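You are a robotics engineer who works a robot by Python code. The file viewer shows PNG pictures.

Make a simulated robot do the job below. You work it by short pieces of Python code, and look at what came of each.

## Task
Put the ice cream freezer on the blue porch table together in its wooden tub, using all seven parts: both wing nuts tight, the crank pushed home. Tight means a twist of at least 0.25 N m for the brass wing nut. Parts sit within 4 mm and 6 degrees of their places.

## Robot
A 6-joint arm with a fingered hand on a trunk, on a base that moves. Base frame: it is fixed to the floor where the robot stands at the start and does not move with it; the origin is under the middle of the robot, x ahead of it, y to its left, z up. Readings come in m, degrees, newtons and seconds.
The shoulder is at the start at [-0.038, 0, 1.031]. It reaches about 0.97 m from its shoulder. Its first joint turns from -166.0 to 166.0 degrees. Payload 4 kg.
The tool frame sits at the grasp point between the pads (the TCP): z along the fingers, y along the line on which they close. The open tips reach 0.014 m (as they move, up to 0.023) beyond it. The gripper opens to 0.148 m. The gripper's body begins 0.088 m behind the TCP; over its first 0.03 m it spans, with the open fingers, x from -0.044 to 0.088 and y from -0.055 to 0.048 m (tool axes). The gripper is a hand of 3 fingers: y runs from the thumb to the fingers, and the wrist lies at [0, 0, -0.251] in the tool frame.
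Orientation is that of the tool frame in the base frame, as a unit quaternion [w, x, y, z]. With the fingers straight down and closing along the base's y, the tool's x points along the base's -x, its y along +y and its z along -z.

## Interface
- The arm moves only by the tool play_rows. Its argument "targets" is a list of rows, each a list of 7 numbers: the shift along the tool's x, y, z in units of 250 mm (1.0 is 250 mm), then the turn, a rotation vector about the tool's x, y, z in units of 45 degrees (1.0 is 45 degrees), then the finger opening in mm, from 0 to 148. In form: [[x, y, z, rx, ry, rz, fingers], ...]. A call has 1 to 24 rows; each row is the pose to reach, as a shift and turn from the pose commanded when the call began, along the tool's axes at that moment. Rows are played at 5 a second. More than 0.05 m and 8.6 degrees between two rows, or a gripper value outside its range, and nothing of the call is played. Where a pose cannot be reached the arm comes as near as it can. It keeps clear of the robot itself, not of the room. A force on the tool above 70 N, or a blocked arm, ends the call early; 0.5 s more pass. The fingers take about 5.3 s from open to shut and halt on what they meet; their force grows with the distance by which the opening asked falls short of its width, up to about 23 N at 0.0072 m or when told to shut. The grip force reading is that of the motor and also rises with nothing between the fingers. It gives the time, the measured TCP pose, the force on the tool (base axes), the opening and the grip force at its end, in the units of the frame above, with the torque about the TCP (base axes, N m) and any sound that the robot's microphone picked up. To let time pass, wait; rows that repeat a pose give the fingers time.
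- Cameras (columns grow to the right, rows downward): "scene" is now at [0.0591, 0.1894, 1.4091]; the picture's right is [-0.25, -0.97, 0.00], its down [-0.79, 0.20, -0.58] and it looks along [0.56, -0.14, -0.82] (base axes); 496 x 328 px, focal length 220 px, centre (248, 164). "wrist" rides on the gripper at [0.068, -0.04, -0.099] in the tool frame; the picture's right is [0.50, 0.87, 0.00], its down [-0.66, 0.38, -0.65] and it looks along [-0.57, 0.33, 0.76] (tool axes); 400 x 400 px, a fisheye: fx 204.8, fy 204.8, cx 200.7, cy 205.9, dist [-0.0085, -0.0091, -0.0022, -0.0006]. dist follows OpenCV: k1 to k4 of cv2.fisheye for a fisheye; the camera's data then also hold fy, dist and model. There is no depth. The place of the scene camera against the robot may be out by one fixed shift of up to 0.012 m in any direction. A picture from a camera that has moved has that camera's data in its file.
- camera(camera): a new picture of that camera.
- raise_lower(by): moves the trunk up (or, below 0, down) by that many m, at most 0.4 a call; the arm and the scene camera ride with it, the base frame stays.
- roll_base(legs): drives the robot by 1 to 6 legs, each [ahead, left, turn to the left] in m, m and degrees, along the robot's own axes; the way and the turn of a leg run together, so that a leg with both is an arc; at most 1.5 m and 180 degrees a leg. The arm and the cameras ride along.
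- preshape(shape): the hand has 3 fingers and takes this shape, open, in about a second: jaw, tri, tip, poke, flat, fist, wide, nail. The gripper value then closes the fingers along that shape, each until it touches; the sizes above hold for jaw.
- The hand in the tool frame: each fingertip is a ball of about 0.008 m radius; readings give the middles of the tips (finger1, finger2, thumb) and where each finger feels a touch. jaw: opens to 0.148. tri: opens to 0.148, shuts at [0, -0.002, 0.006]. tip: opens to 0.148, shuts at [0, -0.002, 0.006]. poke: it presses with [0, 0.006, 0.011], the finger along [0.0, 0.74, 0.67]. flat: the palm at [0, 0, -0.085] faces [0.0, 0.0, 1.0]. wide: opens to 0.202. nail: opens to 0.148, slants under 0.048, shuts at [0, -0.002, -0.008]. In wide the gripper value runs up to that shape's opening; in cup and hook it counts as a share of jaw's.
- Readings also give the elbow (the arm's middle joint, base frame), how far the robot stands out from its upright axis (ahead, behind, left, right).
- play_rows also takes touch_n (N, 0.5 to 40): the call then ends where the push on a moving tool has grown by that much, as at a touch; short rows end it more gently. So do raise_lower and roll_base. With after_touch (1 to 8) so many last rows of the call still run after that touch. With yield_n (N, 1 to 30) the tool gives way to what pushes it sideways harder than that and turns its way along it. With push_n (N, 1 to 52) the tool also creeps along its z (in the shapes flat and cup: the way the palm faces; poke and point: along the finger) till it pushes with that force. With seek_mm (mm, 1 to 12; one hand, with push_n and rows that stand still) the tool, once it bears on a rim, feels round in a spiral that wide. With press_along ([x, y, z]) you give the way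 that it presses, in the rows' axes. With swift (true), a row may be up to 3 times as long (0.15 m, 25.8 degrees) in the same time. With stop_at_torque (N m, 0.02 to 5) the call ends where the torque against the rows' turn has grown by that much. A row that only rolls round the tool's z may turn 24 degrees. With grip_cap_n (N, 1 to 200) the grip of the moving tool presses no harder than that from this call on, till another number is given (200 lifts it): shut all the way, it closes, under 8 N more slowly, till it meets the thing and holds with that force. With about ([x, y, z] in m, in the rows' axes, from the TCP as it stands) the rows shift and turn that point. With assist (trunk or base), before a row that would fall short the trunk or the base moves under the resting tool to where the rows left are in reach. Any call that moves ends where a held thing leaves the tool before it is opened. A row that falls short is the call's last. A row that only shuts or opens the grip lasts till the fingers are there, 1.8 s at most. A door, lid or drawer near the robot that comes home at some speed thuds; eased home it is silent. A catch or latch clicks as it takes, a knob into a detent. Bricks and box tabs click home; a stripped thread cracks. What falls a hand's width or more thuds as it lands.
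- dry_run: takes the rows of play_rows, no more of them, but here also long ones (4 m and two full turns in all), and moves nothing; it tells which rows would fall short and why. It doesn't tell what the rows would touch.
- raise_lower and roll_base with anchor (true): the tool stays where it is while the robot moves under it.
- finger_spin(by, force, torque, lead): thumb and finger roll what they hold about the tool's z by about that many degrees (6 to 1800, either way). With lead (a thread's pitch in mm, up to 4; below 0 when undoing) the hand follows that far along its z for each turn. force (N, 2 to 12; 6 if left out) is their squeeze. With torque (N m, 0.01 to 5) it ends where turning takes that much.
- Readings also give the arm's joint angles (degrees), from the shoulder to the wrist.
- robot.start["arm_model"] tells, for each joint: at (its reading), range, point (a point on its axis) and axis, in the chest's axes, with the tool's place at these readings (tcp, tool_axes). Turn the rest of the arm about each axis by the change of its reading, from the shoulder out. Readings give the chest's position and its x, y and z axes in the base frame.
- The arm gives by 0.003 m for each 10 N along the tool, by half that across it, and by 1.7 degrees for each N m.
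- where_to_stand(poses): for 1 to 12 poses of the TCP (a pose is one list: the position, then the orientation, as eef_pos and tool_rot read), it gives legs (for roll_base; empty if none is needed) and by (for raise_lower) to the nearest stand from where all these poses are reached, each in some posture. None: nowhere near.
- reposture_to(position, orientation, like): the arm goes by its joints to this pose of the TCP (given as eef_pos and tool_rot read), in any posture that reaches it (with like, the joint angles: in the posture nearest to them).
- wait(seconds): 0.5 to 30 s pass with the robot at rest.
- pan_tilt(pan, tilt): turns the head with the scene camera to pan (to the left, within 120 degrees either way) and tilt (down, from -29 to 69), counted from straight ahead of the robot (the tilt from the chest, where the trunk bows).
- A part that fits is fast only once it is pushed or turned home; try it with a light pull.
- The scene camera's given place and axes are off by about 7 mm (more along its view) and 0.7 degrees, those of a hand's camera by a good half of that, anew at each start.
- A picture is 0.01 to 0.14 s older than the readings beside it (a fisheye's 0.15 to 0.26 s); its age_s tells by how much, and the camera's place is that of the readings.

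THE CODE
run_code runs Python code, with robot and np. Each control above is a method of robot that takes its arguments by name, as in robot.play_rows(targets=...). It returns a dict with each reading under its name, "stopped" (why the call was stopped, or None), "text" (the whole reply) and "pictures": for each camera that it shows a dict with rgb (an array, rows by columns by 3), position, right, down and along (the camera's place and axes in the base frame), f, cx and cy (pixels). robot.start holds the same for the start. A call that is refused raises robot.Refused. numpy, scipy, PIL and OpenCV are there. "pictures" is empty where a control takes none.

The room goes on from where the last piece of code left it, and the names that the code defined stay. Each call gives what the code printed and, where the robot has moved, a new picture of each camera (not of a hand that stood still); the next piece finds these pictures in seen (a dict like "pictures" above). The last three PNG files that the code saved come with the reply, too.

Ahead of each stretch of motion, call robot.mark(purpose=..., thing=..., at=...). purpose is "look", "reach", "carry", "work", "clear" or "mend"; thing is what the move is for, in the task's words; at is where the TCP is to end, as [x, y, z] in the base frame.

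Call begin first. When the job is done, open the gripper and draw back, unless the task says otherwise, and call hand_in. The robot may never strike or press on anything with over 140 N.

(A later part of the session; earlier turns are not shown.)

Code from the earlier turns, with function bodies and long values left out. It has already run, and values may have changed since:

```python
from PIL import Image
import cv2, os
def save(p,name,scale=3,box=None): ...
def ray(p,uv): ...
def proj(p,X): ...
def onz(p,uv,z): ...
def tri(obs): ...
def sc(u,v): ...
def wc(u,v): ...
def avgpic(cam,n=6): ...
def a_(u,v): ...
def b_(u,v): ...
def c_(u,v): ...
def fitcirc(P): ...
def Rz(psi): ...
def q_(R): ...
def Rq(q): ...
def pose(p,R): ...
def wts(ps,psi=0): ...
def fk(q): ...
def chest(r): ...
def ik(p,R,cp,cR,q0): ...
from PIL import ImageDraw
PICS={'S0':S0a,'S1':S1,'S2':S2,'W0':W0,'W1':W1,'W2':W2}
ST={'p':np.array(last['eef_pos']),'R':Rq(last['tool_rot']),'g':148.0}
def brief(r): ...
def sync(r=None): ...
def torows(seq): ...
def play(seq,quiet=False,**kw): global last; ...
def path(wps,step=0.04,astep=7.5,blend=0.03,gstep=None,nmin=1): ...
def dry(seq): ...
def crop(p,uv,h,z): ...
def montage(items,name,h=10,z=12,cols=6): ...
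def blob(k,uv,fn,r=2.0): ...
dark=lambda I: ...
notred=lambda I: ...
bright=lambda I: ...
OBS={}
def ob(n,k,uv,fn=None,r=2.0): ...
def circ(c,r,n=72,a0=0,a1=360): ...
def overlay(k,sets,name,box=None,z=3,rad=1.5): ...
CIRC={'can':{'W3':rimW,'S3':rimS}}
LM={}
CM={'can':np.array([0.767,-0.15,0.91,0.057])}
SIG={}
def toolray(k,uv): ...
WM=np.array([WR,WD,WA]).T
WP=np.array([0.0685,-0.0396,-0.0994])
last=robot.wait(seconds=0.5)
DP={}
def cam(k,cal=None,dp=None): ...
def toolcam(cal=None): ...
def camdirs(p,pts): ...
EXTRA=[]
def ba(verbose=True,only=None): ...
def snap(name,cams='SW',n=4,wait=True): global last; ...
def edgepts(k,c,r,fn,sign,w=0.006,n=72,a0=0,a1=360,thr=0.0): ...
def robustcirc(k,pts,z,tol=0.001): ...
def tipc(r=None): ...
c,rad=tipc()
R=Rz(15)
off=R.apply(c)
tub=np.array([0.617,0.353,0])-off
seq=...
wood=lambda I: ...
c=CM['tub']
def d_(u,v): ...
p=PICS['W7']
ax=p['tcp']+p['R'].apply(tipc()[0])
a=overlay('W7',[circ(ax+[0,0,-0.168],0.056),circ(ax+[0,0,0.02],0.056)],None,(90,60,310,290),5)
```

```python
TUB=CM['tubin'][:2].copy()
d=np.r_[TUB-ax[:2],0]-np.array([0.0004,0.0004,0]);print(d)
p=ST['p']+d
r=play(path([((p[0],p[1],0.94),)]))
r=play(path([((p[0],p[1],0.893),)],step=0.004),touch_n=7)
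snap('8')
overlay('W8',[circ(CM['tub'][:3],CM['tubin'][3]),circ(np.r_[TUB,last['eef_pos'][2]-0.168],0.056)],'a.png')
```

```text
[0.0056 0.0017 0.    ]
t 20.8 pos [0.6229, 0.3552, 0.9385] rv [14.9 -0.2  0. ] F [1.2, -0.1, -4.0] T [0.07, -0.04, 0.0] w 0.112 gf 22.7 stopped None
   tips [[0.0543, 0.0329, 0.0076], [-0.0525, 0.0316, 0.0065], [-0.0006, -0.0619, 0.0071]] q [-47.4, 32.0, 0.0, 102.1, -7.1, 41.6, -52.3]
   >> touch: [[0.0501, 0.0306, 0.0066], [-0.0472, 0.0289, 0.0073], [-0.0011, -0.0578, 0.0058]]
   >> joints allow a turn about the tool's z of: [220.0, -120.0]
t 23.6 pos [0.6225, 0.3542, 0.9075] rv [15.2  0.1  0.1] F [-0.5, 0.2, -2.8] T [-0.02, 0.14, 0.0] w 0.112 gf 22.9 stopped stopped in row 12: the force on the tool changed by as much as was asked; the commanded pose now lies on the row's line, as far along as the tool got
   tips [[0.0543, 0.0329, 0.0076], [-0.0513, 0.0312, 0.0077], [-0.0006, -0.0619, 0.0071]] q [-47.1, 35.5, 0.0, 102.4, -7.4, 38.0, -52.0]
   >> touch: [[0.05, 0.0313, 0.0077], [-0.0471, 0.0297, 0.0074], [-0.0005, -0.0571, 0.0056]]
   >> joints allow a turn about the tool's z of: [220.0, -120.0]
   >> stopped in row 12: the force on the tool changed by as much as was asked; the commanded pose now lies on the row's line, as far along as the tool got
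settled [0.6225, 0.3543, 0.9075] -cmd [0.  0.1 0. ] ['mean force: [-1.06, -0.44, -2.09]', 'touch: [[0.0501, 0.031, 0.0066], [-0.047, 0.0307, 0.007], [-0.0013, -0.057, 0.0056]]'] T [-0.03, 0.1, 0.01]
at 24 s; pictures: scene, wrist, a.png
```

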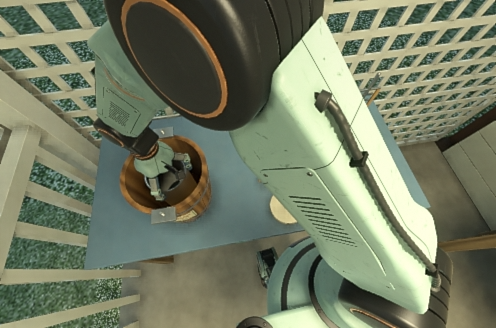

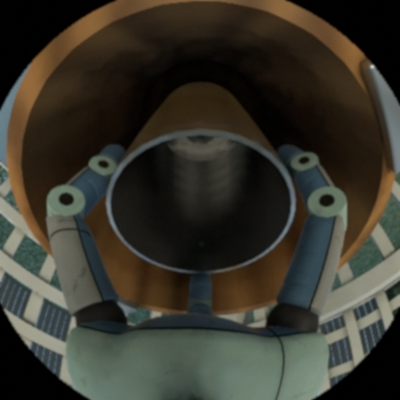

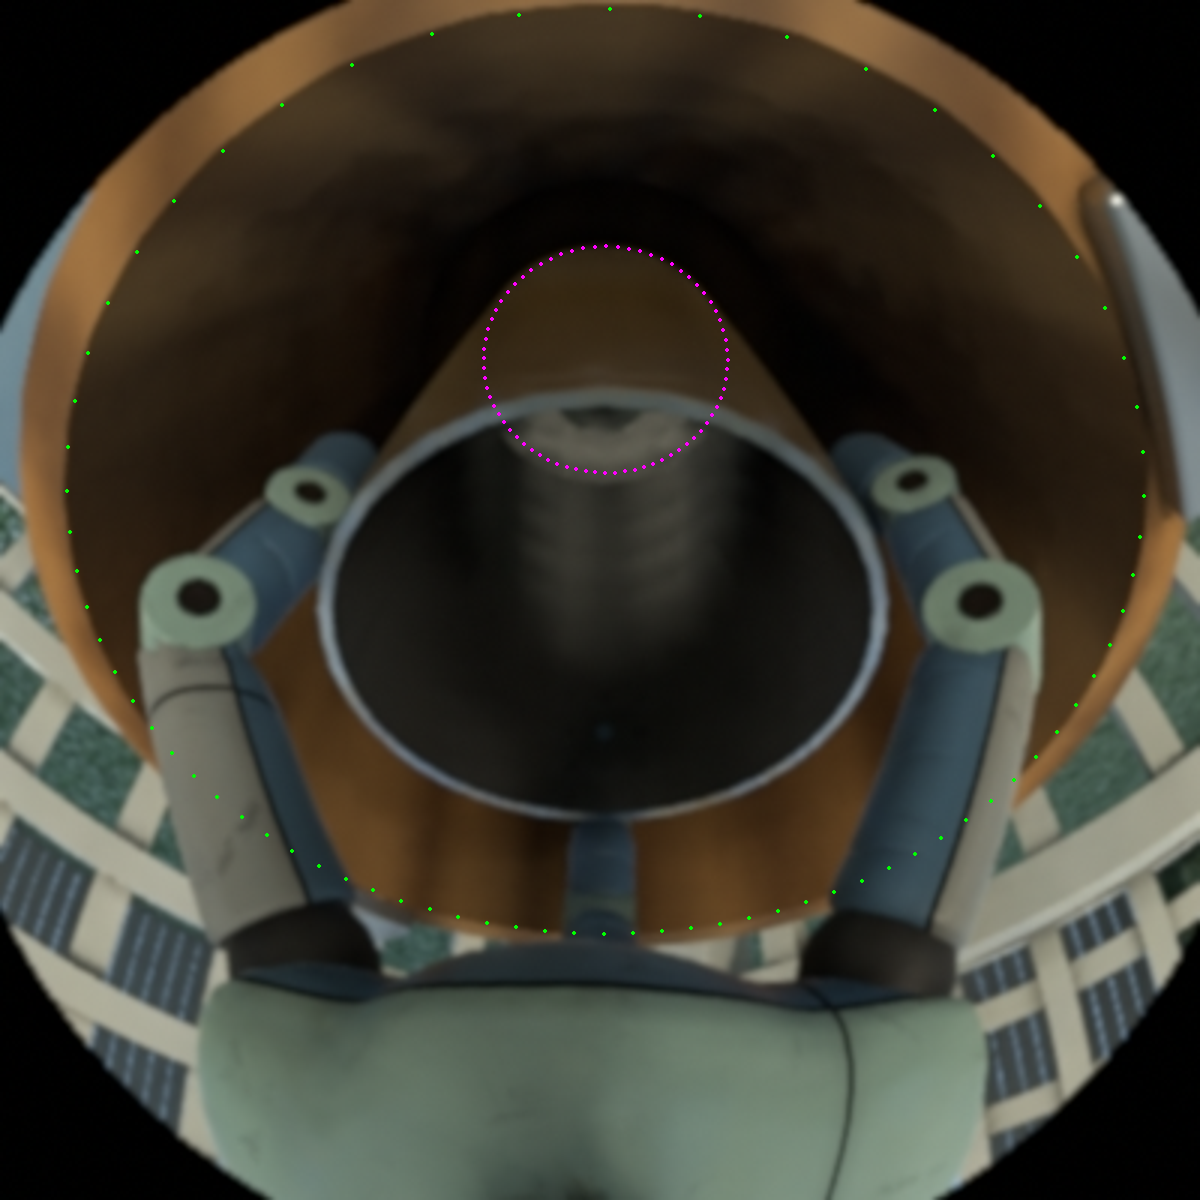

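```python
k='W8';c=CM['tubin']
pts=sum([edgepts(k,c[:3],0.105,bright,1,w=0.005,n=n,a0=a,a1=b,thr=3) for a,b,n in [(135,158,6),(205,385,30)]],[])
f_,pp=robustcirc(k,pts,c[2]);print(k,'in',f_,len(pp));CIRC['tubin'][k]=pp
ba(only=['tubin','tub','N1'])
pts=edgepts(k,np.r_[TUB,0.93],0.053,bright,1,w=0.005)
for z in [0.927,0.93,0.933]:
    f_,pp=robustcirc(k,pts,z);print(z,f_,len(pp))
print(PICS[k]['tcp']+PICS[k]['R'].apply(tipc()[0]),DP[k])
```

```text
W8 in (array([0.6198, 0.3548]), np.float64(0.10553024124058052), np.float64(0.00028202858167295403)) 29
S [-0.   5.9 10.9] [-0.26 -0.2  -0.04] sd [2.  1.6 1. ] [0.13 0.15 0.09]
W [ 1.9 -0.3 -9.2] [ 0.32 -0.17 -0.13] sd [0.6 0.5 0.7] [0.12 0.14 0.13]
N1 [0.5114 0.3289 0.9515] [0.9 0.9 1.2] S0(-0.1,0.2) S2(0.1,0.2) W7(-0.1,0.1)
tub [0.6192 0.3546 0.9454 0.1182] [0.8 0.8 1.1 0.4] S0(m0.0,s0.2) S1(m0.1,s0.2) S2(m-0.1,s0.1) W7(m-0.0,s0.2)
tubin [0.6193 0.3546 0.9456 0.1048] [0.8 0.8 1.  0.4] S0(m0.0,s0.2) S1(m-0.0,s0.2) S2(m0.0,s0.1) W7(m-0.0,s0.1) W8(m0.0,s0.4)
['S0(-0.1,0.1)', 'S0(0.0,0.4)', 'S2(0.1,-0.1)', 'S2(0.5,-0.7)', 'S3(-0.1,0.3)', 'S3(-0.1,-0.8)', 'T(0.1,0.0)', 'T(0.6,-2.7)', 'T(0.0,0.5)']
0.927 (array([0.6233, 0.3573]), np.float64(0.05483518383712552), np.float64(0.00029777987945546204)) 70
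0.93 (array([0.6211, 0.3552]), np.float64(0.05295307914185048), np.float64(0.000332974905195314)) 71
0.933 (array([0.6189, 0.353 ]), np.float64(0.051049125432426935), np.float64(0.00032100263056719235)) 71
[0.6206 0.3537 0.9075] [ 0.0001  0.0002 -0.0001 -0.      0.0002  0.0002]
at 24 s; pictures: none, as the robot has not moved
```

```python
p=ST['p']+np.array([-0.001,0,-0.002]);R=ST['R']
r=play([(p,R,100)]*3)
robot.mark(purpose='clear',thing='can',at=[0.62,0.34,1.03])
seq=[(p,R,g) for g in (110,116,122,128,132)]
seq+=[(p+[0,0,dz],R,132) for dz in (0.012,0.035,0.06,0.085)]+[(p+[0,-0.004,0.105],Rz(12),132),(p+[0,-0.01,0.115],Rz(8),132)]
r=play(seq);snap('9')
overlay('W9',[circ(CM['tub'][:3],CM['tubin'][3]),circ(np.r_[CM['tubin'][:2],0.929],0.0535),np.array(list(LM.values()))],'a.png')
```

```text
t 24.7 pos [0.6204, 0.356, 0.9067] rv [15.2  0.  -0. ] F [0.0, -0.7, 1.7] T [0.0, 0.02, -0.03] w 0.1119 gf 23.5 stopped None
   tips [[0.0543, 0.0329, 0.0076], [-0.0513, 0.0314, 0.0066], [-0.0006, -0.0619, 0.0071]] q [-47.3, 35.4, 0.0, 102.6, -7.6, 37.9, -51.7]
   >> mean force: [0.03, -0.84, 1.6]
   >> touch: [[0.0496, 0.0313, 0.0073], [-0.0468, 0.0308, 0.0066], [-0.0014, -0.0573, 0.0061]]
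   >> joints allow a turn about the tool's z of: [220.0, -120.0]
t 29.2 pos [0.6201, 0.3471, 1.0213] rv [ 7.9 -0.5  0. ] F [-0.2, 0.2, 0.3] T [0.03, 0.02, 0.04] w 0.1305 gf 0.0 stopped None
   tips [[0.064, 0.0374, 0.0054], [-0.0641, 0.0372, 0.0071], [0.001, -0.0738, 0.0059]] q [-47.7, 23.7, 0.0, 100.6, -6.3, 51.5, -46.1]
   >> joints allow a turn about the tool's z of: [210.0, -120.0]
settled [0.6203, 0.3471, 1.0212] -cmd [-1.2  2.9  0.7] ['mean force: [-0.1, -0.17, 0.08]'] T [-0.01, 0.01, 0.0]
at 30 s; pictures: scene, wrist, a.png
```

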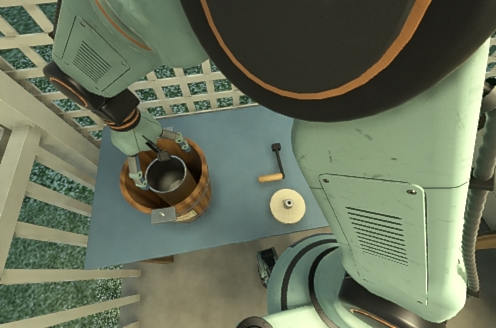

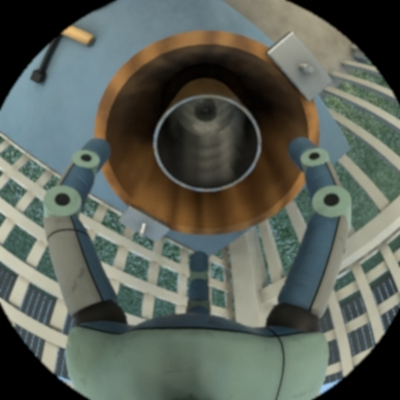

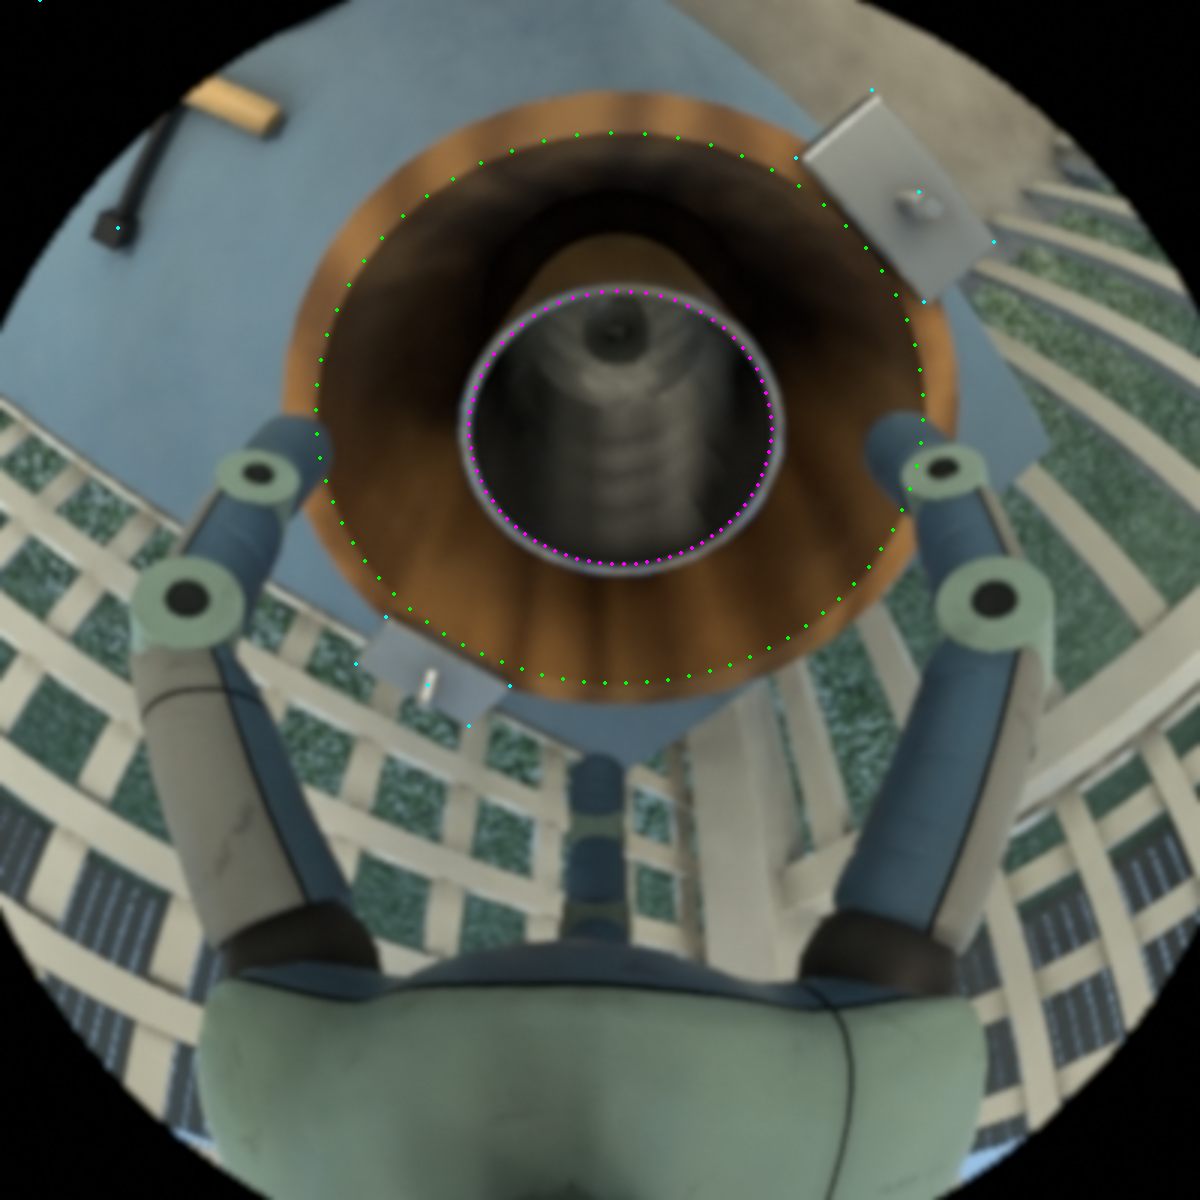

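```python
k='W9';c=CM['tubin']
pts=sum([edgepts(k,c[:3],0.105,bright,1,w=0.005,n=n,a0=a,a1=b,thr=3) for a,b,n in [(135,158,6),(200,310,26)]],[])
f_,pp=robustcirc(k,pts,c[2]);print(k,'in',f_,len(pp));CIRC['tubin'][k]=pp
pts=sum([edgepts(k,c[:3],0.118,wood,-1,w=0.005,n=n,a0=a,a1=b,thr=3) for a,b,n in [(20,100,16),(140,158,5),(200,310,24)]],[])
f_,pp=robustcirc(k,pts,c[2]);print(k,'out',f_,len(pp));CIRC['tub'][k]=pp
CIRC['can']={};CM['can']=np.r_[c[:2],0.929,0.0535]
for k in ['W9','S9']:
    pts=edgepts(k,CM['can'][:3],0.0535,bright,1,w=0.004,thr=5,n=48)
    f_,pp=robustcirc(k,pts,0.929);print(k,f_,len(pp));CIRC['can'][k]=pp
ob('hub','W9',wc(115,229))
ba(only=['tubin','tub','can','hub','dtop'])
def rect(k,X,half,name=None,size=700,up=(0,0,1),sets=(),gain=1.0):
    p=cam(k);X=np.array(X,float);a=X-p['position'];D=np.linalg.norm(a);a/=D
    rt=np.cross(a,up);rt/=np.linalg.norm(rt);dn=np.cross(a,rt)
    return plane(k,X,rt,dn,half,name,size,sets,gain)
def plane(k,X,rt,dn,half,name=None,size=700,sets=(),gain=1.0,grid=0):
    p=cam(k);X=np.array(X,float);rt=np.array(rt,float);dn=np.array(dn,float)
    g=(np.arange(size)+.5-size/2)/(size/2)*half
    Q=X+g[None,:,None]*rt+g[:,None,None]*dn;uv=proj(p,Q).astype(np.float32)
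    I=cv2.remap(p['rgb'],uv[...,0]-.5,uv[...,1]-.5,cv2.INTER_CUBIC)
    im=Image.fromarray(np.clip(I*float(gain),0,255).astype(np.uint8));d=ImageDraw.Draw(im);n=np.cross(rt,dn)
    cols=[(0,255,0),(255,0,255),(0,255,255),(255,255,0),(255,0,0),(255,255,255)]
    for i,Sx in enumerate(sets):
        for Y in np.atleast_2d(Sx):
            v=Y-p['position'];Z=p['position']+v*((X-p['position'])@n)/(v@n)-X
            x=size/2*(1+Z@rt/half);y=size/2*(1+Z@dn/half);d.ellipse([x-1.5,y-1.5,x+1.5,y+1.5],fill=cols[i%6])
    if grid:
        m=int(half/grid)
        for i in range(-m,m+1):
            for j in range(-m,m+1):
                x=size/2*(1+i*grid/half);y=size/2*(1+j*grid/half);rr=2.5 if i==j==0 else 1;d.ellipse([x-rr,y-rr,x+rr,y+rr],fill=(0,255,255))
    d.text((4,4),f'{k} {np.round(X,4)} half {half}',fill=(255,255,0))
    if name: im.save(name)
    return im
def top(k,X,half,**kw): return plane(k,X,(0,-1,0),(-1,0,0),half,**kw)
def cat(ims,name,cols=None):
    cols=cols or len(ims);w,h=ims[0].size;M=Image.new('RGB',(w*cols,h*((len(ims)+cols-1)//cols)))
    for i,im in enumerate(ims): M.paste(im,((i%cols)*w,(i//cols)*h))
    M.save(name)
dx,dy,dz=LM['dtop'];line=np.array([(dx,dy,z) for z in np.arange(0.72,0.97,0.02)])
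cat([rect(k,(dx,dy,0.84),0.15,size=500,sets=[line]) for k in ['S0','S1','S2','W2','W3','W5']],'a.png',3)
cat([top('W9',(0.4975,0.359,0.9515),0.04,grid=0.01),top('W9',(0.741,0.350,0.9515),0.04,grid=0.01)],'b.png')
```

```text
W9 in (array([0.619 , 0.3556]), np.float64(0.10507888051679534), np.float64(0.0001407908858742305)) 28
W9 out (array([0.6189, 0.3555]), np.float64(0.1180827650552447), np.float64(0.00037022672046048796)) 42
W9 (array([0.6195, 0.3556]), np.float64(0.05350309951544516), np.float64(0.0001563851858163868)) 48
S9 (array([0.6188, 0.3552]), np.float64(0.053287679110989826), np.float64(0.0003547648483235142)) 42
S [-0.1  5.9 10.6] [-0.25 -0.2  -0.04] sd [2.  1.5 1. ] [0.13 0.15 0.09]
W [ 1.9 -0.4 -9.3] [ 0.29 -0.15 -0.1 ] sd [0.6 0.5 0.7] [0.11 0.14 0.12]
hub [ 0.7449 -0.0206  0.7297] [1.4 1.4 2.2] S0(-0.3,-0.5) S1(-0.4,-0.6) S2(-0.2,-0.7) W0(-0.4,0.1) W1(-0.2,0.1) W2(-0.3,1.1) W3(-0.4,-0.1) W4(-0.0,-0.4) W7(0.3,-0.3) W9(0.8,-0.3)
dtop [ 0.8301 -0.3769  0.958 ] [2.2 2.7 1.9] S0(0.1,0.5) S1(0.1,0.5) S2(-0.3,0.3) W3(-0.1,0.4) W4(-0.0,0.1)
tub [0.6191 0.355  0.9455 0.1181] [0.7 0.7 1.  0.4] S0(m0.1,s0.2) S1(m0.1,s0.2) S2(m-0.0,s0.1) W7(m0.0,s0.2) W9(m-0.0,s0.3)
tubin [0.6191 0.355  0.9457 0.1049] [0.7 0.7 1.  0.4] S0(m0.0,s0.2) S1(m-0.0,s0.2) S2(m-0.0,s0.1) W7(m-0.1,s0.1) W8(m0.0,s0.4) W9(m0.0,s0.2)
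can [0.6195 0.3551 0.9292 0.0534] [1.3 1.2 3.2 0.8] W9(m0.0,s0.1) S9(m-0.0,s0.1)
['S0(-0.1,0.1)', 'S0(0.0,0.4)', 'S2(0.1,-0.1)', 'S2(0.6,-0.6)', 'S3(-0.1,0.3)', 'S3(-0.1,-0.7)', 'T(0.1,-0.0)', 'T(0.6,-2.7)', 'T(0.0,0.5)']
at 30 s; pictures: a.png, b.png
```

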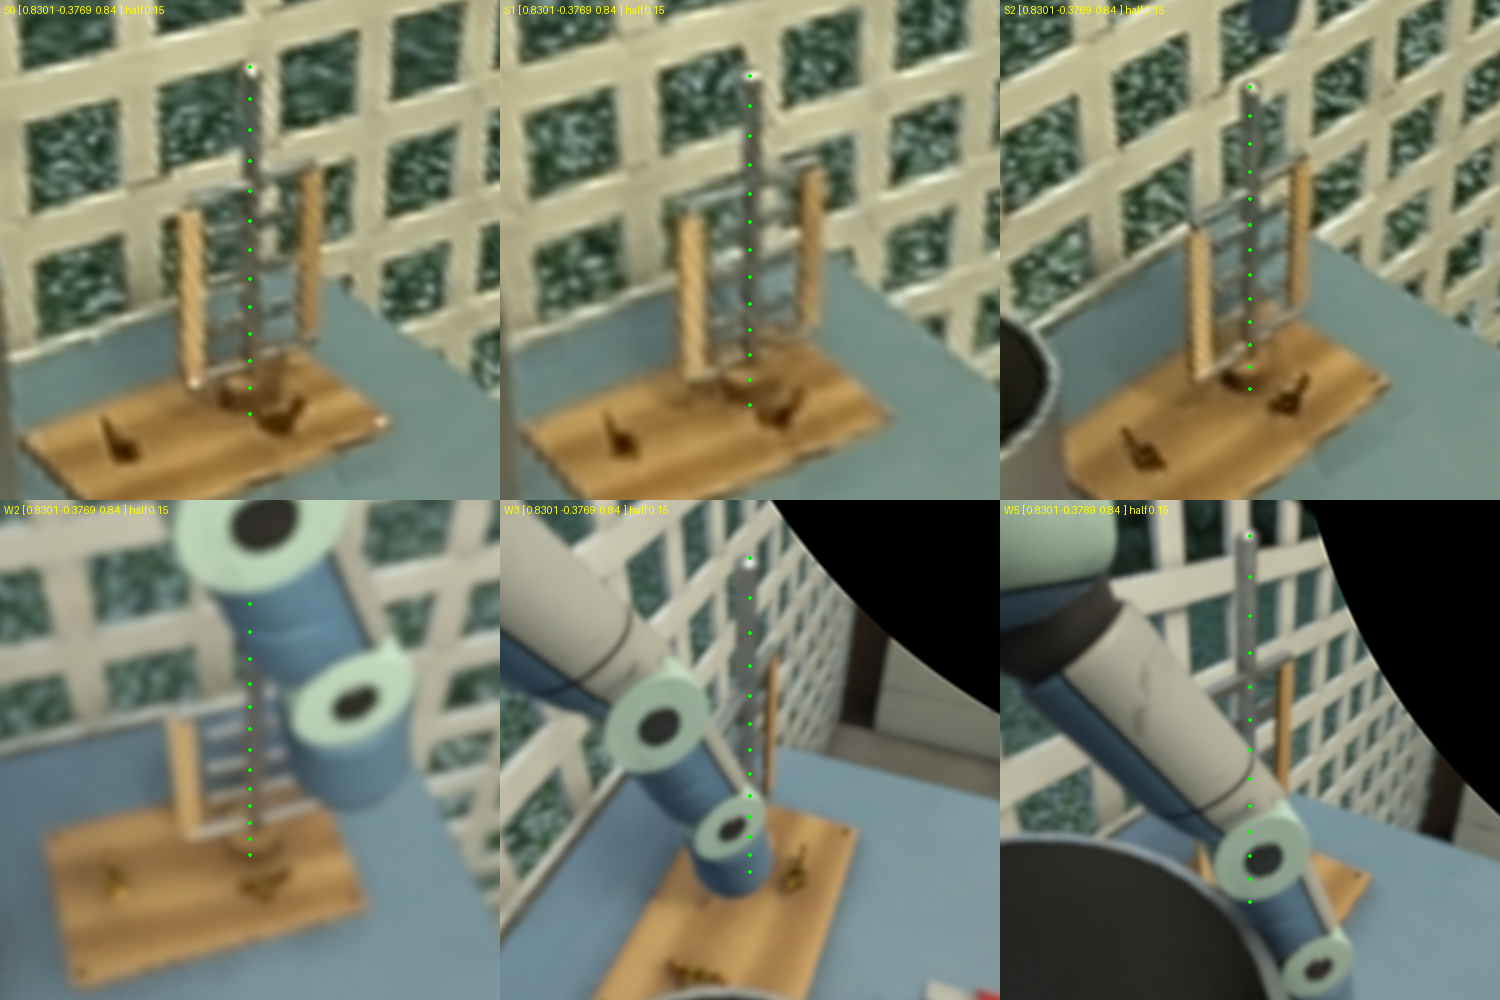

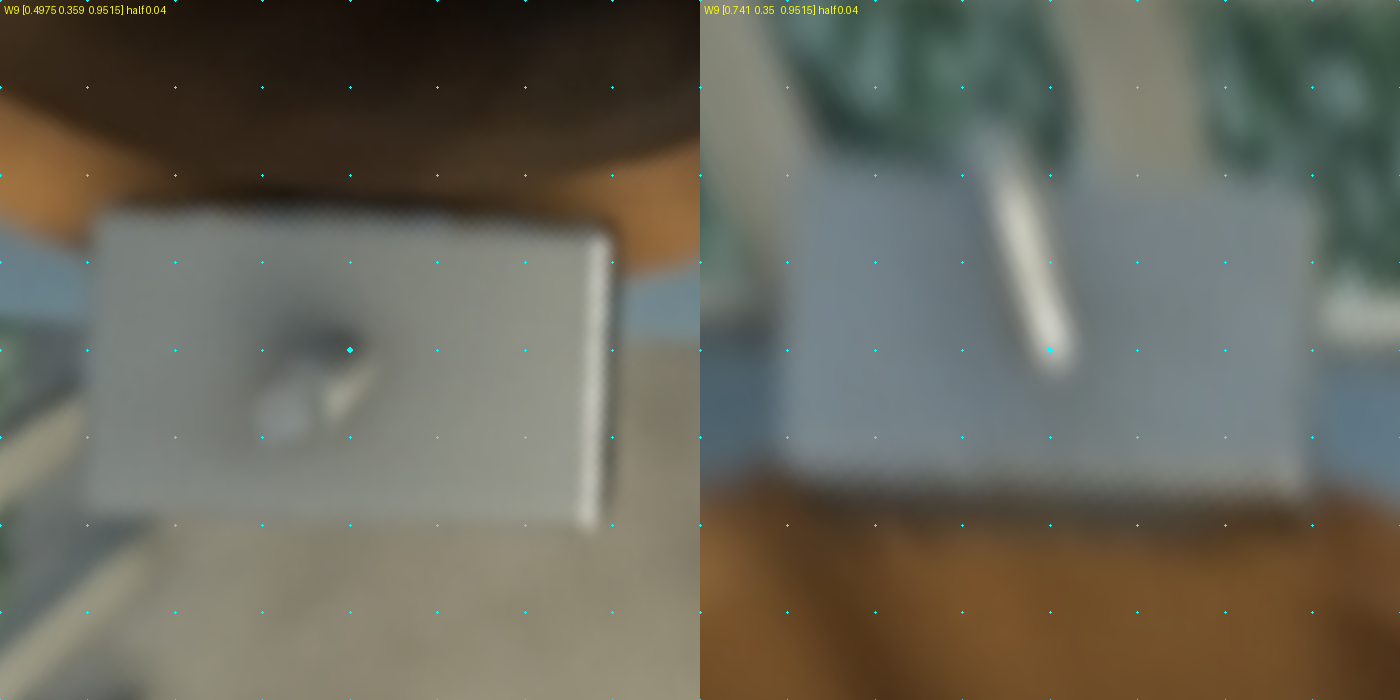

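```python
ST['p']=np.array([0.6204,0.3465,1.021]);ST['R']=Rz(7.9)
robot.mark(purpose='reach',thing='dasher',at=[0.830,-0.377,0.935])
seq=path([((0.66,0.18,1.03),Rz(6),120),((0.81,-0.33,1.02),Rz(-2),60),((0.830,-0.377,0.99),Rz(-2),56)],blend=0.02)
dry(seq);r=play(seq);snap('10')
overlay('W10',[line,np.array(list(LM.values()))],'a.png')
cat([rect(k,(dx,dy,0.9),0.1,size=700,sets=[line]) for k in ['S10','W10']],'b.png')
```

```text
dry: every row is in reach
fingertips at the last pose, as now bent (base frame): [[0.767, -0.339, 0.985], [0.895, -0.343, 0.985], [0.827, -0.452, 0.985]]
t 34.4 pos [0.8321, -0.3775, 0.9917] rv [-2.1 -0.2 -0.2] F [0.0, -0.1, -0.4] T [-0.01, -0.02, 0.02] w 0.0558 gf 0.0 stopped None
   tips [[0.03, 0.0174, 0.0053], [-0.0318, 0.0183, 0.0068], [-0.0001, -0.037, 0.0066]] q [33.6, 48.8, 0.0, 57.3, 3.7, 68.4, -122.5]
   >> joints allow a turn about the tool's z of: [290.0, -50.0]
settled [0.8317, -0.3775, 0.9921] -cmd [ 1.7 -0.5  2.1] ['mean force: [0.21, -0.25, -0.07]'] T [0.0, -0.01, 0.0]
at 35 s; pictures: scene, wrist, a.png, b.png
```

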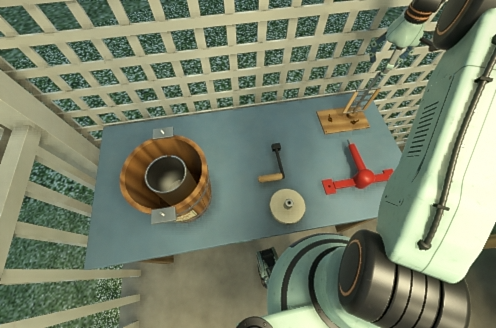

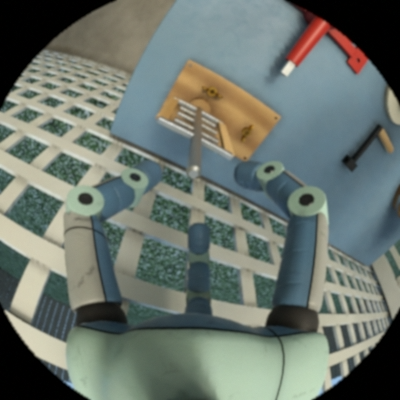

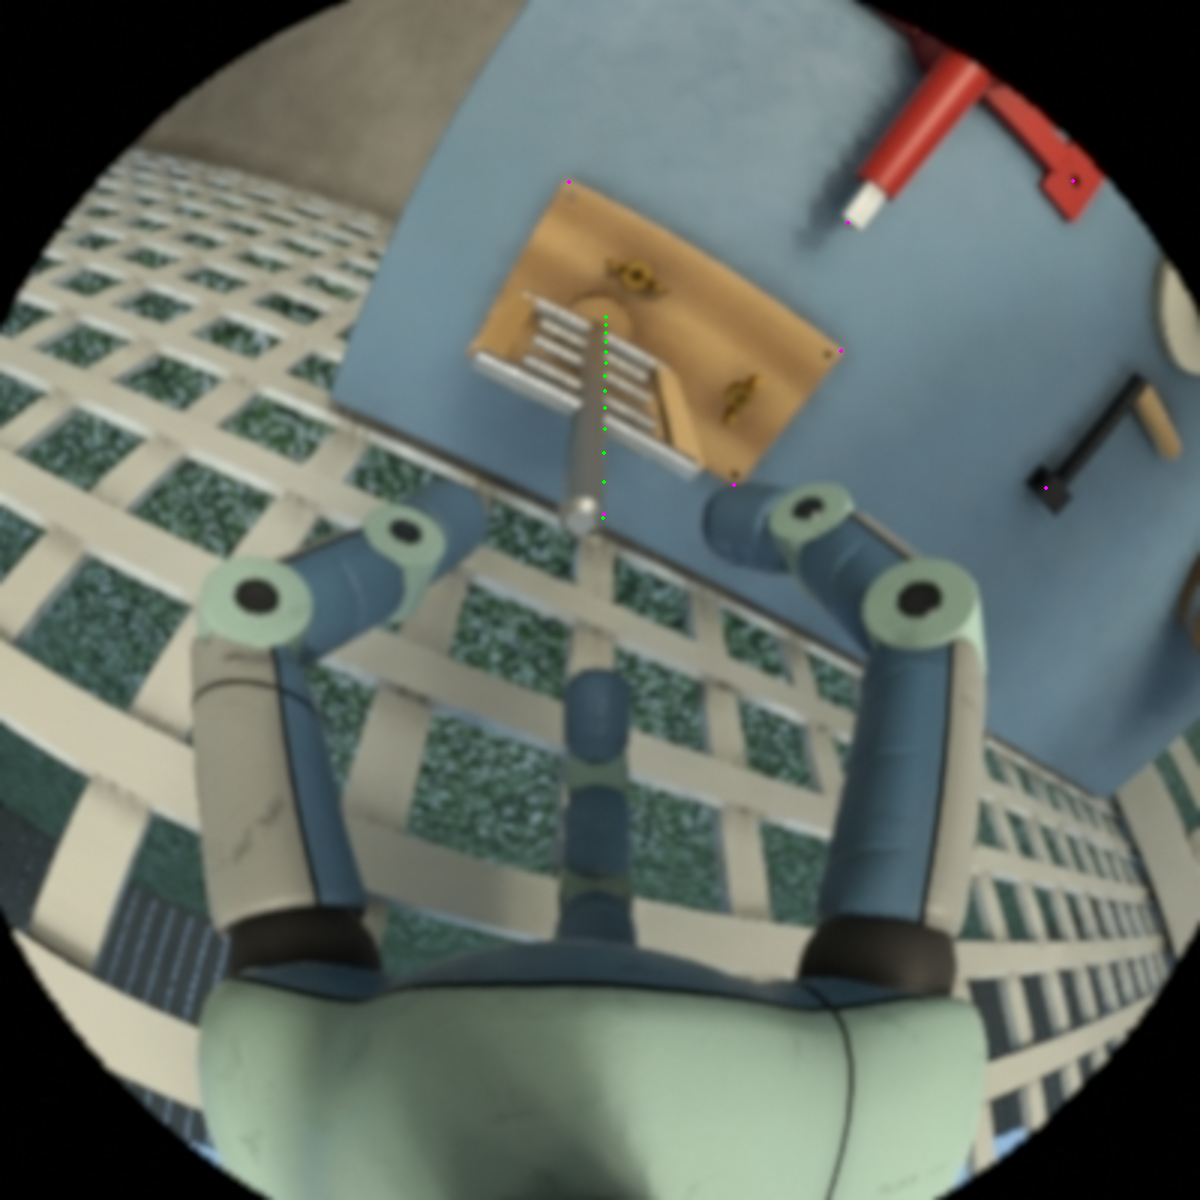

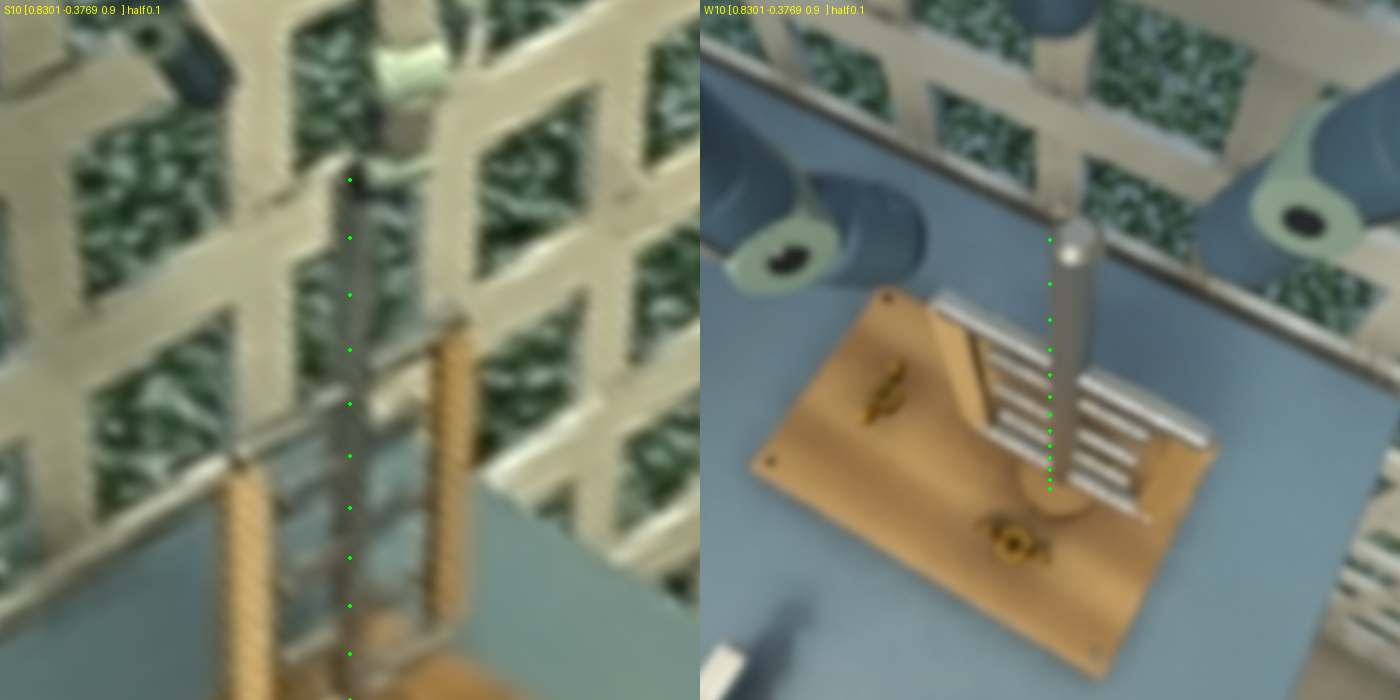

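```python
ob('dtop','W10',wc(586,505));ob('bFR','W10',wc(567,180));ob('bFL','W10',wc(845,349));ob('bBL','W10',wc(736,488));ob('holeL','W10',wc(1076,181));ob('hub','W10',wc(1049,488))
for k,uv in dict(W10=wc(636,275),W3=wc(242,380),W2=wc(360,406),S2=wc(1061,367),S0=a_(865,738)).items(): ob('nutB',k,uv)
for k,uv in dict(W10=wc(739,396),W3=wc(371,395),W2=wc(431,465),S2=wc(990,357),S0=a_(608,724)).items(): ob('nutA',k,uv)
SIG.update(nutA=0.8,nutB=0.8)
ba(only=['dtop','nutA','nutB','bFR','bFL','bBL','holeL','holeR','hub'])
for z in [0.956,0.958,0.96,0.962]: print(onz(cam('W10'),wc(581,515),z))
a,b=onz(cam('W10'),wc(477,356),0.882),onz(cam('W10'),wc(700,471),0.882);print(a,b,(a+b)/2,np.linalg.norm(a-b))
cat([top('W10',LM['nutA'],0.04,grid=0.01),top('W10',LM['nutB'],0.04,grid=0.01),top('W10',(0.833,-0.382,0.959),0.02,grid=0.005),top('W10',(0.833,-0.382,0.882),0.06,grid=0.01)],'a.png',2)
```

```text
S [-0.7  5.9 10.6] [-0.25 -0.16 -0.01] sd [1.8 1.4 1. ] [0.12 0.13 0.08]
W [ 1.9 -0.3 -9.2] [ 0.31 -0.16 -0.12] sd [0.5 0.5 0.7] [0.11 0.12 0.1 ]
holeL [ 0.5451 -0.1718  0.7272] [1.1 1.  1.5] S0(0.3,-0.2) S1(-0.1,-0.3) S2(-0.3,-0.1) W0(0.0,0.0) W1(0.1,0.2) W2(0.3,-0.2) W10(-0.2,-0.1)
holeR [ 0.5373 -0.4157  0.7273] [1.4 1.5 1.6] S0(-0.3,0.1) S1(-0.0,0.0) S2(-0.2,0.1) W1(-0.2,0.2) W2(-0.1,-0.4)
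hub [ 0.7442 -0.0209  0.7303] [1.3 1.3 1.9] S0(-0.2,-0.5) S1(-0.4,-0.6) S2(-0.1,-0.7) W0(-0.4,0.1) W1(-0.2,0.0) W2(-0.3,1.1) W3(-0.5,-0.1) W4(0.4,-0.3) W7(0.2,-0.5) W9(0.7,-0.5) W10(-0.5,0.0)
dtop [ 0.8318 -0.3814  0.9558] [1.1 0.9 1.4] S0(0.7,0.7) S1(0.6,0.6) S2(0.2,0.3) W3(0.0,0.4) W4(-0.1,-0.5) W10(0.1,0.5)
bFR [ 0.7637 -0.4376  0.7243] [1.3 1.5 2.3] S0(0.1,0.4) S1(0.2,-0.1) S2(-0.0,0.1) W2(-0.7,-0.0) W3(0.2,-0.5) W4(0.0,0.4) W10(0.2,0.1)
bBL [ 0.8889 -0.2439  0.7255] [1.7 1.4 2.4] S0(-0.2,-0.5) S1(-0.6,0.4) W0(0.4,0.2) W1(-0.0,0.0) W2(-0.2,0.5) W3(-0.1,0.2) W10(0.0,-0.8)
bFL [ 0.7674 -0.2398  0.7276] [1.5 1.3 2.1] S0(-0.1,-0.1) S1(0.5,0.3) S2(0.0,-0.0) W0(-0.4,0.2) W1(0.2,-0.3) W2(0.4,0.1) W10(-0.1,0.1)
nutB [ 0.7969 -0.3756  0.7293] [1.5 1.5 2.9] W10(0.0,0.0) W3(-0.7,0.6) W2(0.6,-0.1) S2(-0.4,0.3) S0(-0.4,0.5)
nutA [ 0.8313 -0.283   0.7334] [1.6 1.4 2.7] W10(-0.3,-0.1) W3(0.3,-1.2) W2(-0.9,1.5) S2(0.1,0.2) S0(0.0,-0.4)
['S0(-0.1,0.1)', 'S0(0.0,0.4)', 'S2(-0.0,-0.2)', 'S2(0.5,-0.6)', 'S3(-0.1,0.3)', 'S3(-0.1,-0.7)', 'T(0.2,-0.0)', 'T(0.6,-2.7)', 'T(0.0,0.4)']
[ 0.8347 -0.3816  0.956 ]
[ 0.8336 -0.3821  0.958 ]
[ 0.8325 -0.3825  0.96  ]
[ 0.8314 -0.383   0.962 ]
[ 0.8322 -0.4284  0.882 ] [ 0.835  -0.3322  0.882 ] [ 0.8336 -0.3803  0.882 ] 0.09625866632289291
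at 35 s; pictures: a.png
```

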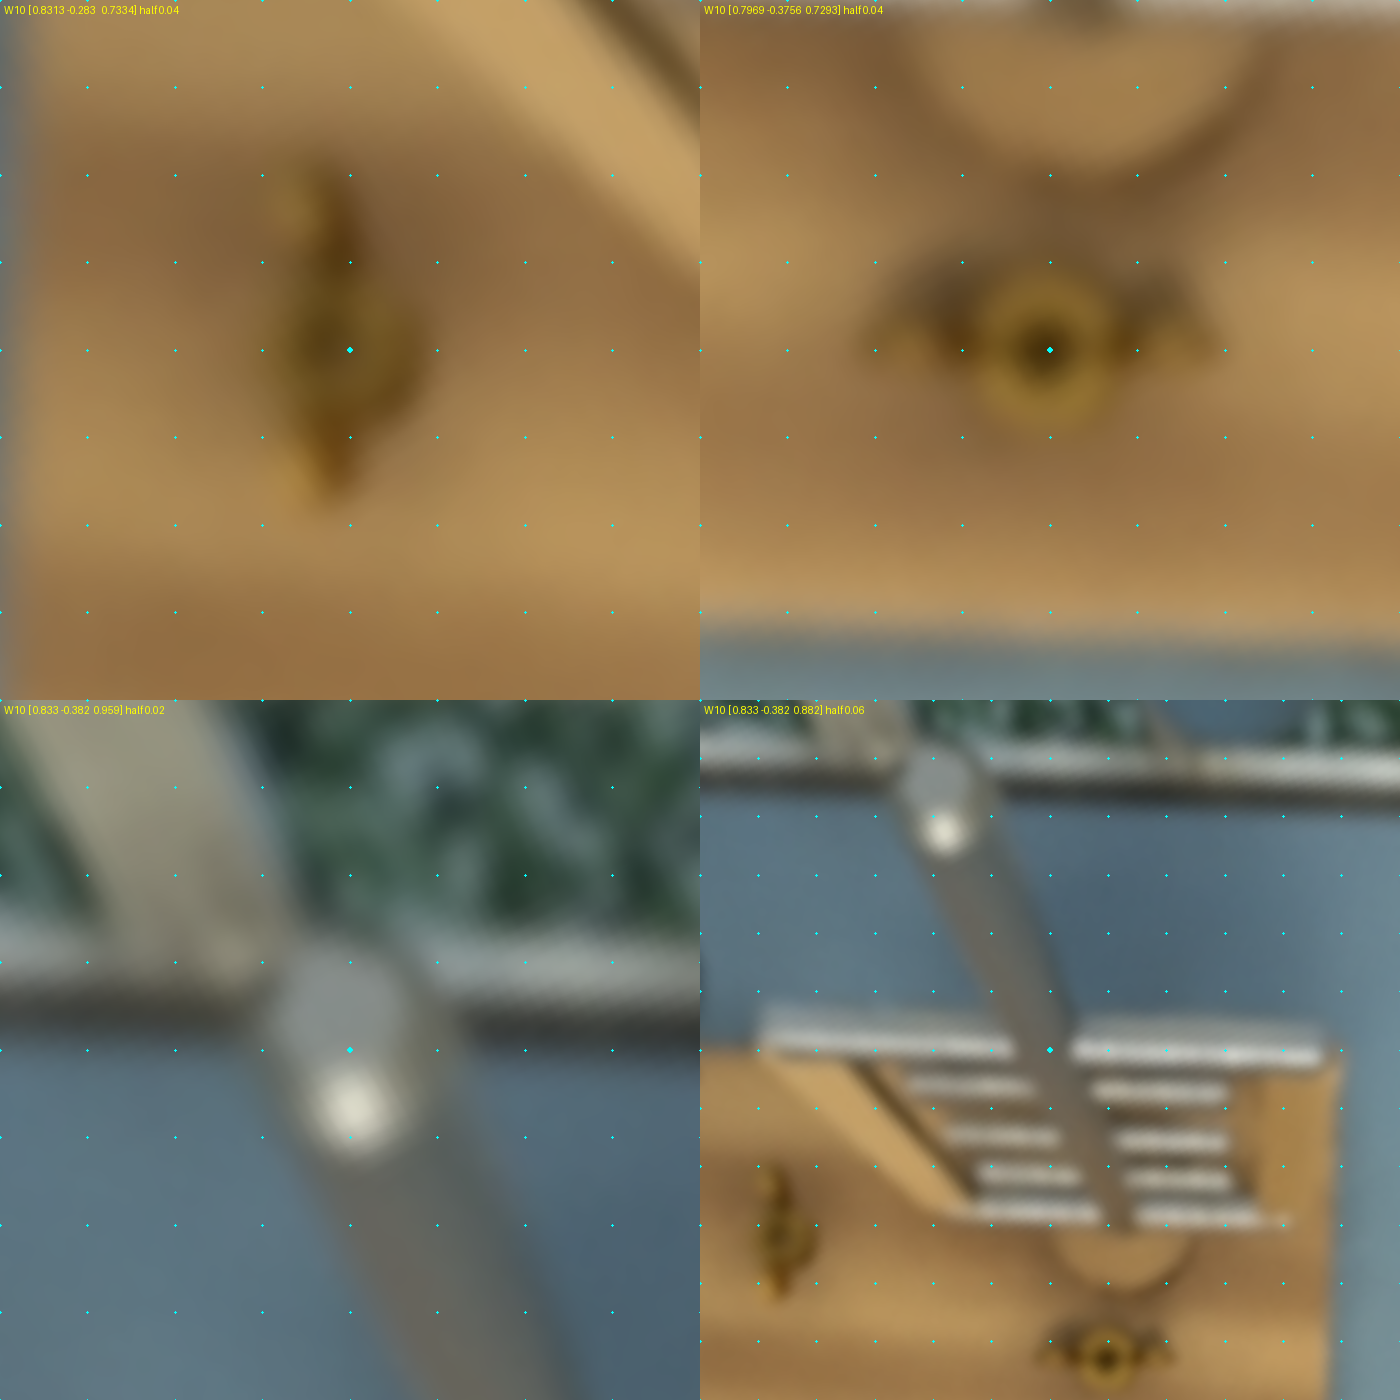

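```python
def resync(k):
    # express the commanded pose in the frame of the fitted picture
    p=PICS[k];M=np.array([p['right'],p['down'],p['along']]).T
    t=0.3*(np.array(p['position'])-M@WM.T@WP)+0.7*p['tcp']+DP.get(k,np.zeros(6))[:3]
    print('resync',((t-ST['p'])*1000).round(1));ST['p']=t
resync('W10')
p=np.array([0.8345,-0.3812,0.94]);R=ST['R']
seq=path([(p,R,26)],step=0.015)+[(p,R,g) for g in (20,14,6,0,0)]
r=play(seq);snap('11')
save(PICS['W11'],'a.png',5,(100,80,300,280))
```

```text
resync [ 2.5 -0.5  2.1]
t 37.7 pos [0.8323, -0.3812, 0.9387] rv [-2.1 -0.3 -0.3] F [-0.1, -0.3, 0.0] T [-0.01, 0.01, 0.01] w 0.0194 gf 23.0 stopped None
   tips [[0.008, 0.0051, 0.0022], [-0.0094, 0.0045, 0.0009], [-0.0003, -0.0128, 0.0039]] q [33.6, 52.7, 0.0, 58.7, 3.9, 63.0, -122.9]
   >> mean force: [-0.08, -0.32, 0.02]
   >> touch: [[0.0037, 0.0024, 0.0017], [-0.0043, 0.0037, 0.0022], [-0.0022, -0.0077, 0.0032]]
   >> joints allow a turn about the tool's z of: [290.0, -50.0]
settled [0.8323, -0.3812, 0.9387] -cmd [-2.2  0.  -1.3] ['mean force: [-0.18, -0.59, -0.09]', 'touch: [[0.0042, 0.0019, 0.0023], [-0.0046, 0.0021, 0.002], [-0.0008, -0.0076, 0.0022]]'] T [0.0, 0.01, -0.06]
at 38 s; pictures: scene, wrist, a.png
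```

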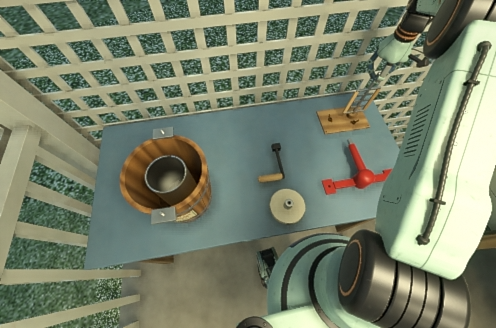

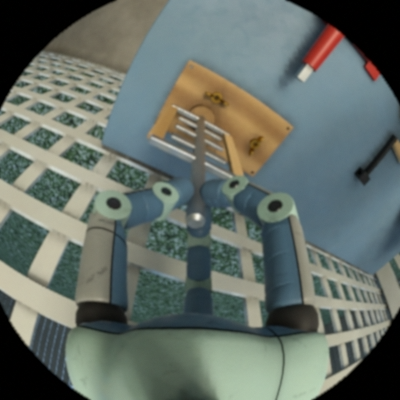

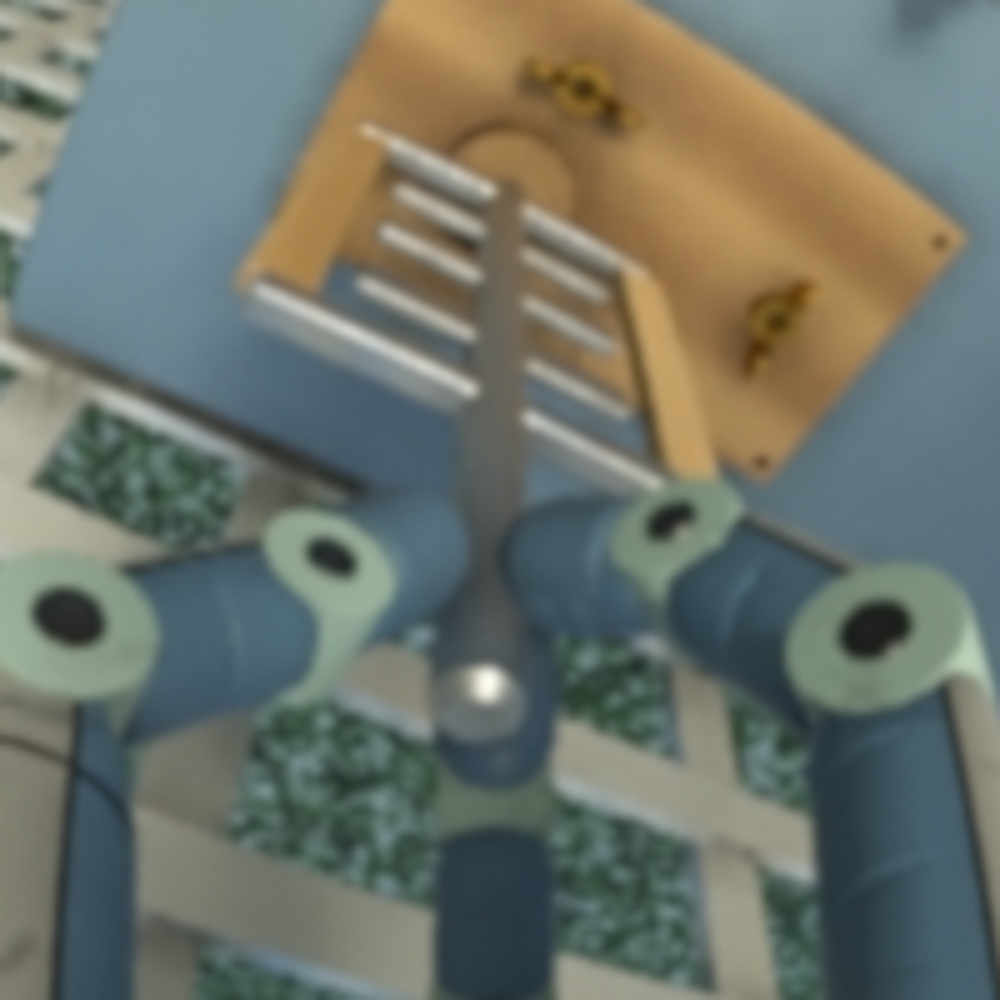

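```python
robot.mark(purpose='carry',thing='dasher',at=[0.619,0.355,0.975])
ST['p']=ST['p']+np.array([-0.0012,0,-0.0008]);p=ST['p'].copy();TUB=CM['tubin'][:2].copy()
R=Rz(10)
seq0=[(p+[0,0,dz],ST['R'],0) for dz in (0.004,0.011,0.02,0.032)]
sv=dict(ST);ST['p']=seq0[-1][0]
seq=seq0+path([(p+[0,0,0.06],),((0.72,-0.05,1.185),Rz(4)),((*TUB,1.185),R),((*TUB,1.14),R)],blend=0.02,step=0.036)
ST.update(sv)
d=dry(seq)
if 'every row' in d['text']:
    r=play(seq);snap('12')
    p=PICS['W12'];ln=np.array([p['tcp']+[0,0,-z] for z in np.arange(-0.02,0.23,0.02)]);ln2=np.array([(*TUB,z) for z in np.arange(0.75,1.0,0.02)])
    overlay('W12',[ln,ln2,circ(CM['can'][:3],CM['can'][3])],'a.png',(100,50,300,250),6)
    rect('S12',(*TUB,1.0),0.16,'b.png',1000,sets=[ln,ln2])
```

```text
dry: every row is in reach
fingertips at the last pose, as now bent (base frame): [[0.609, 0.358, 1.135], [0.626, 0.361, 1.135], [0.62, 0.342, 1.134]]
t 45.3 pos [0.6164, 0.3545, 1.135] rv [ 9.9 -0.1 -0.1] F [-0.2, -0.6, -3.0] T [0.02, -0.01, 0.02] w 0.0193 gf 22.8 stopped None
   tips [[0.0082, 0.0039, 0.0023], [-0.0094, 0.0045, 0.0009], [-0.0003, -0.0128, 0.0039]] q [-49.9, 17.0, 0.0, 90.7, -5.5, 68.1, -47.8]
   >> touch: [[0.0042, 0.0023, 0.0029], [-0.0053, 0.0018, 0.0024], [-0.0012, -0.0085, 0.0027]]
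   >> joints allow a turn about the tool's z of: [220.0, -120.0]
settled [0.6165, 0.3544, 1.1351] -cmd [-2.7 -0.4 -4.9] ['mean force: [0.11, 0.13, -2.33]', 'touch: [[0.0041, 0.0015, 0.0017], [-0.005, 0.002, 0.002], [-0.0008, -0.0083, 0.0031]]'] T [-0.04, 0.0, 0.0]
at 46 s; pictures: scene, wrist, a.png, b.png
```

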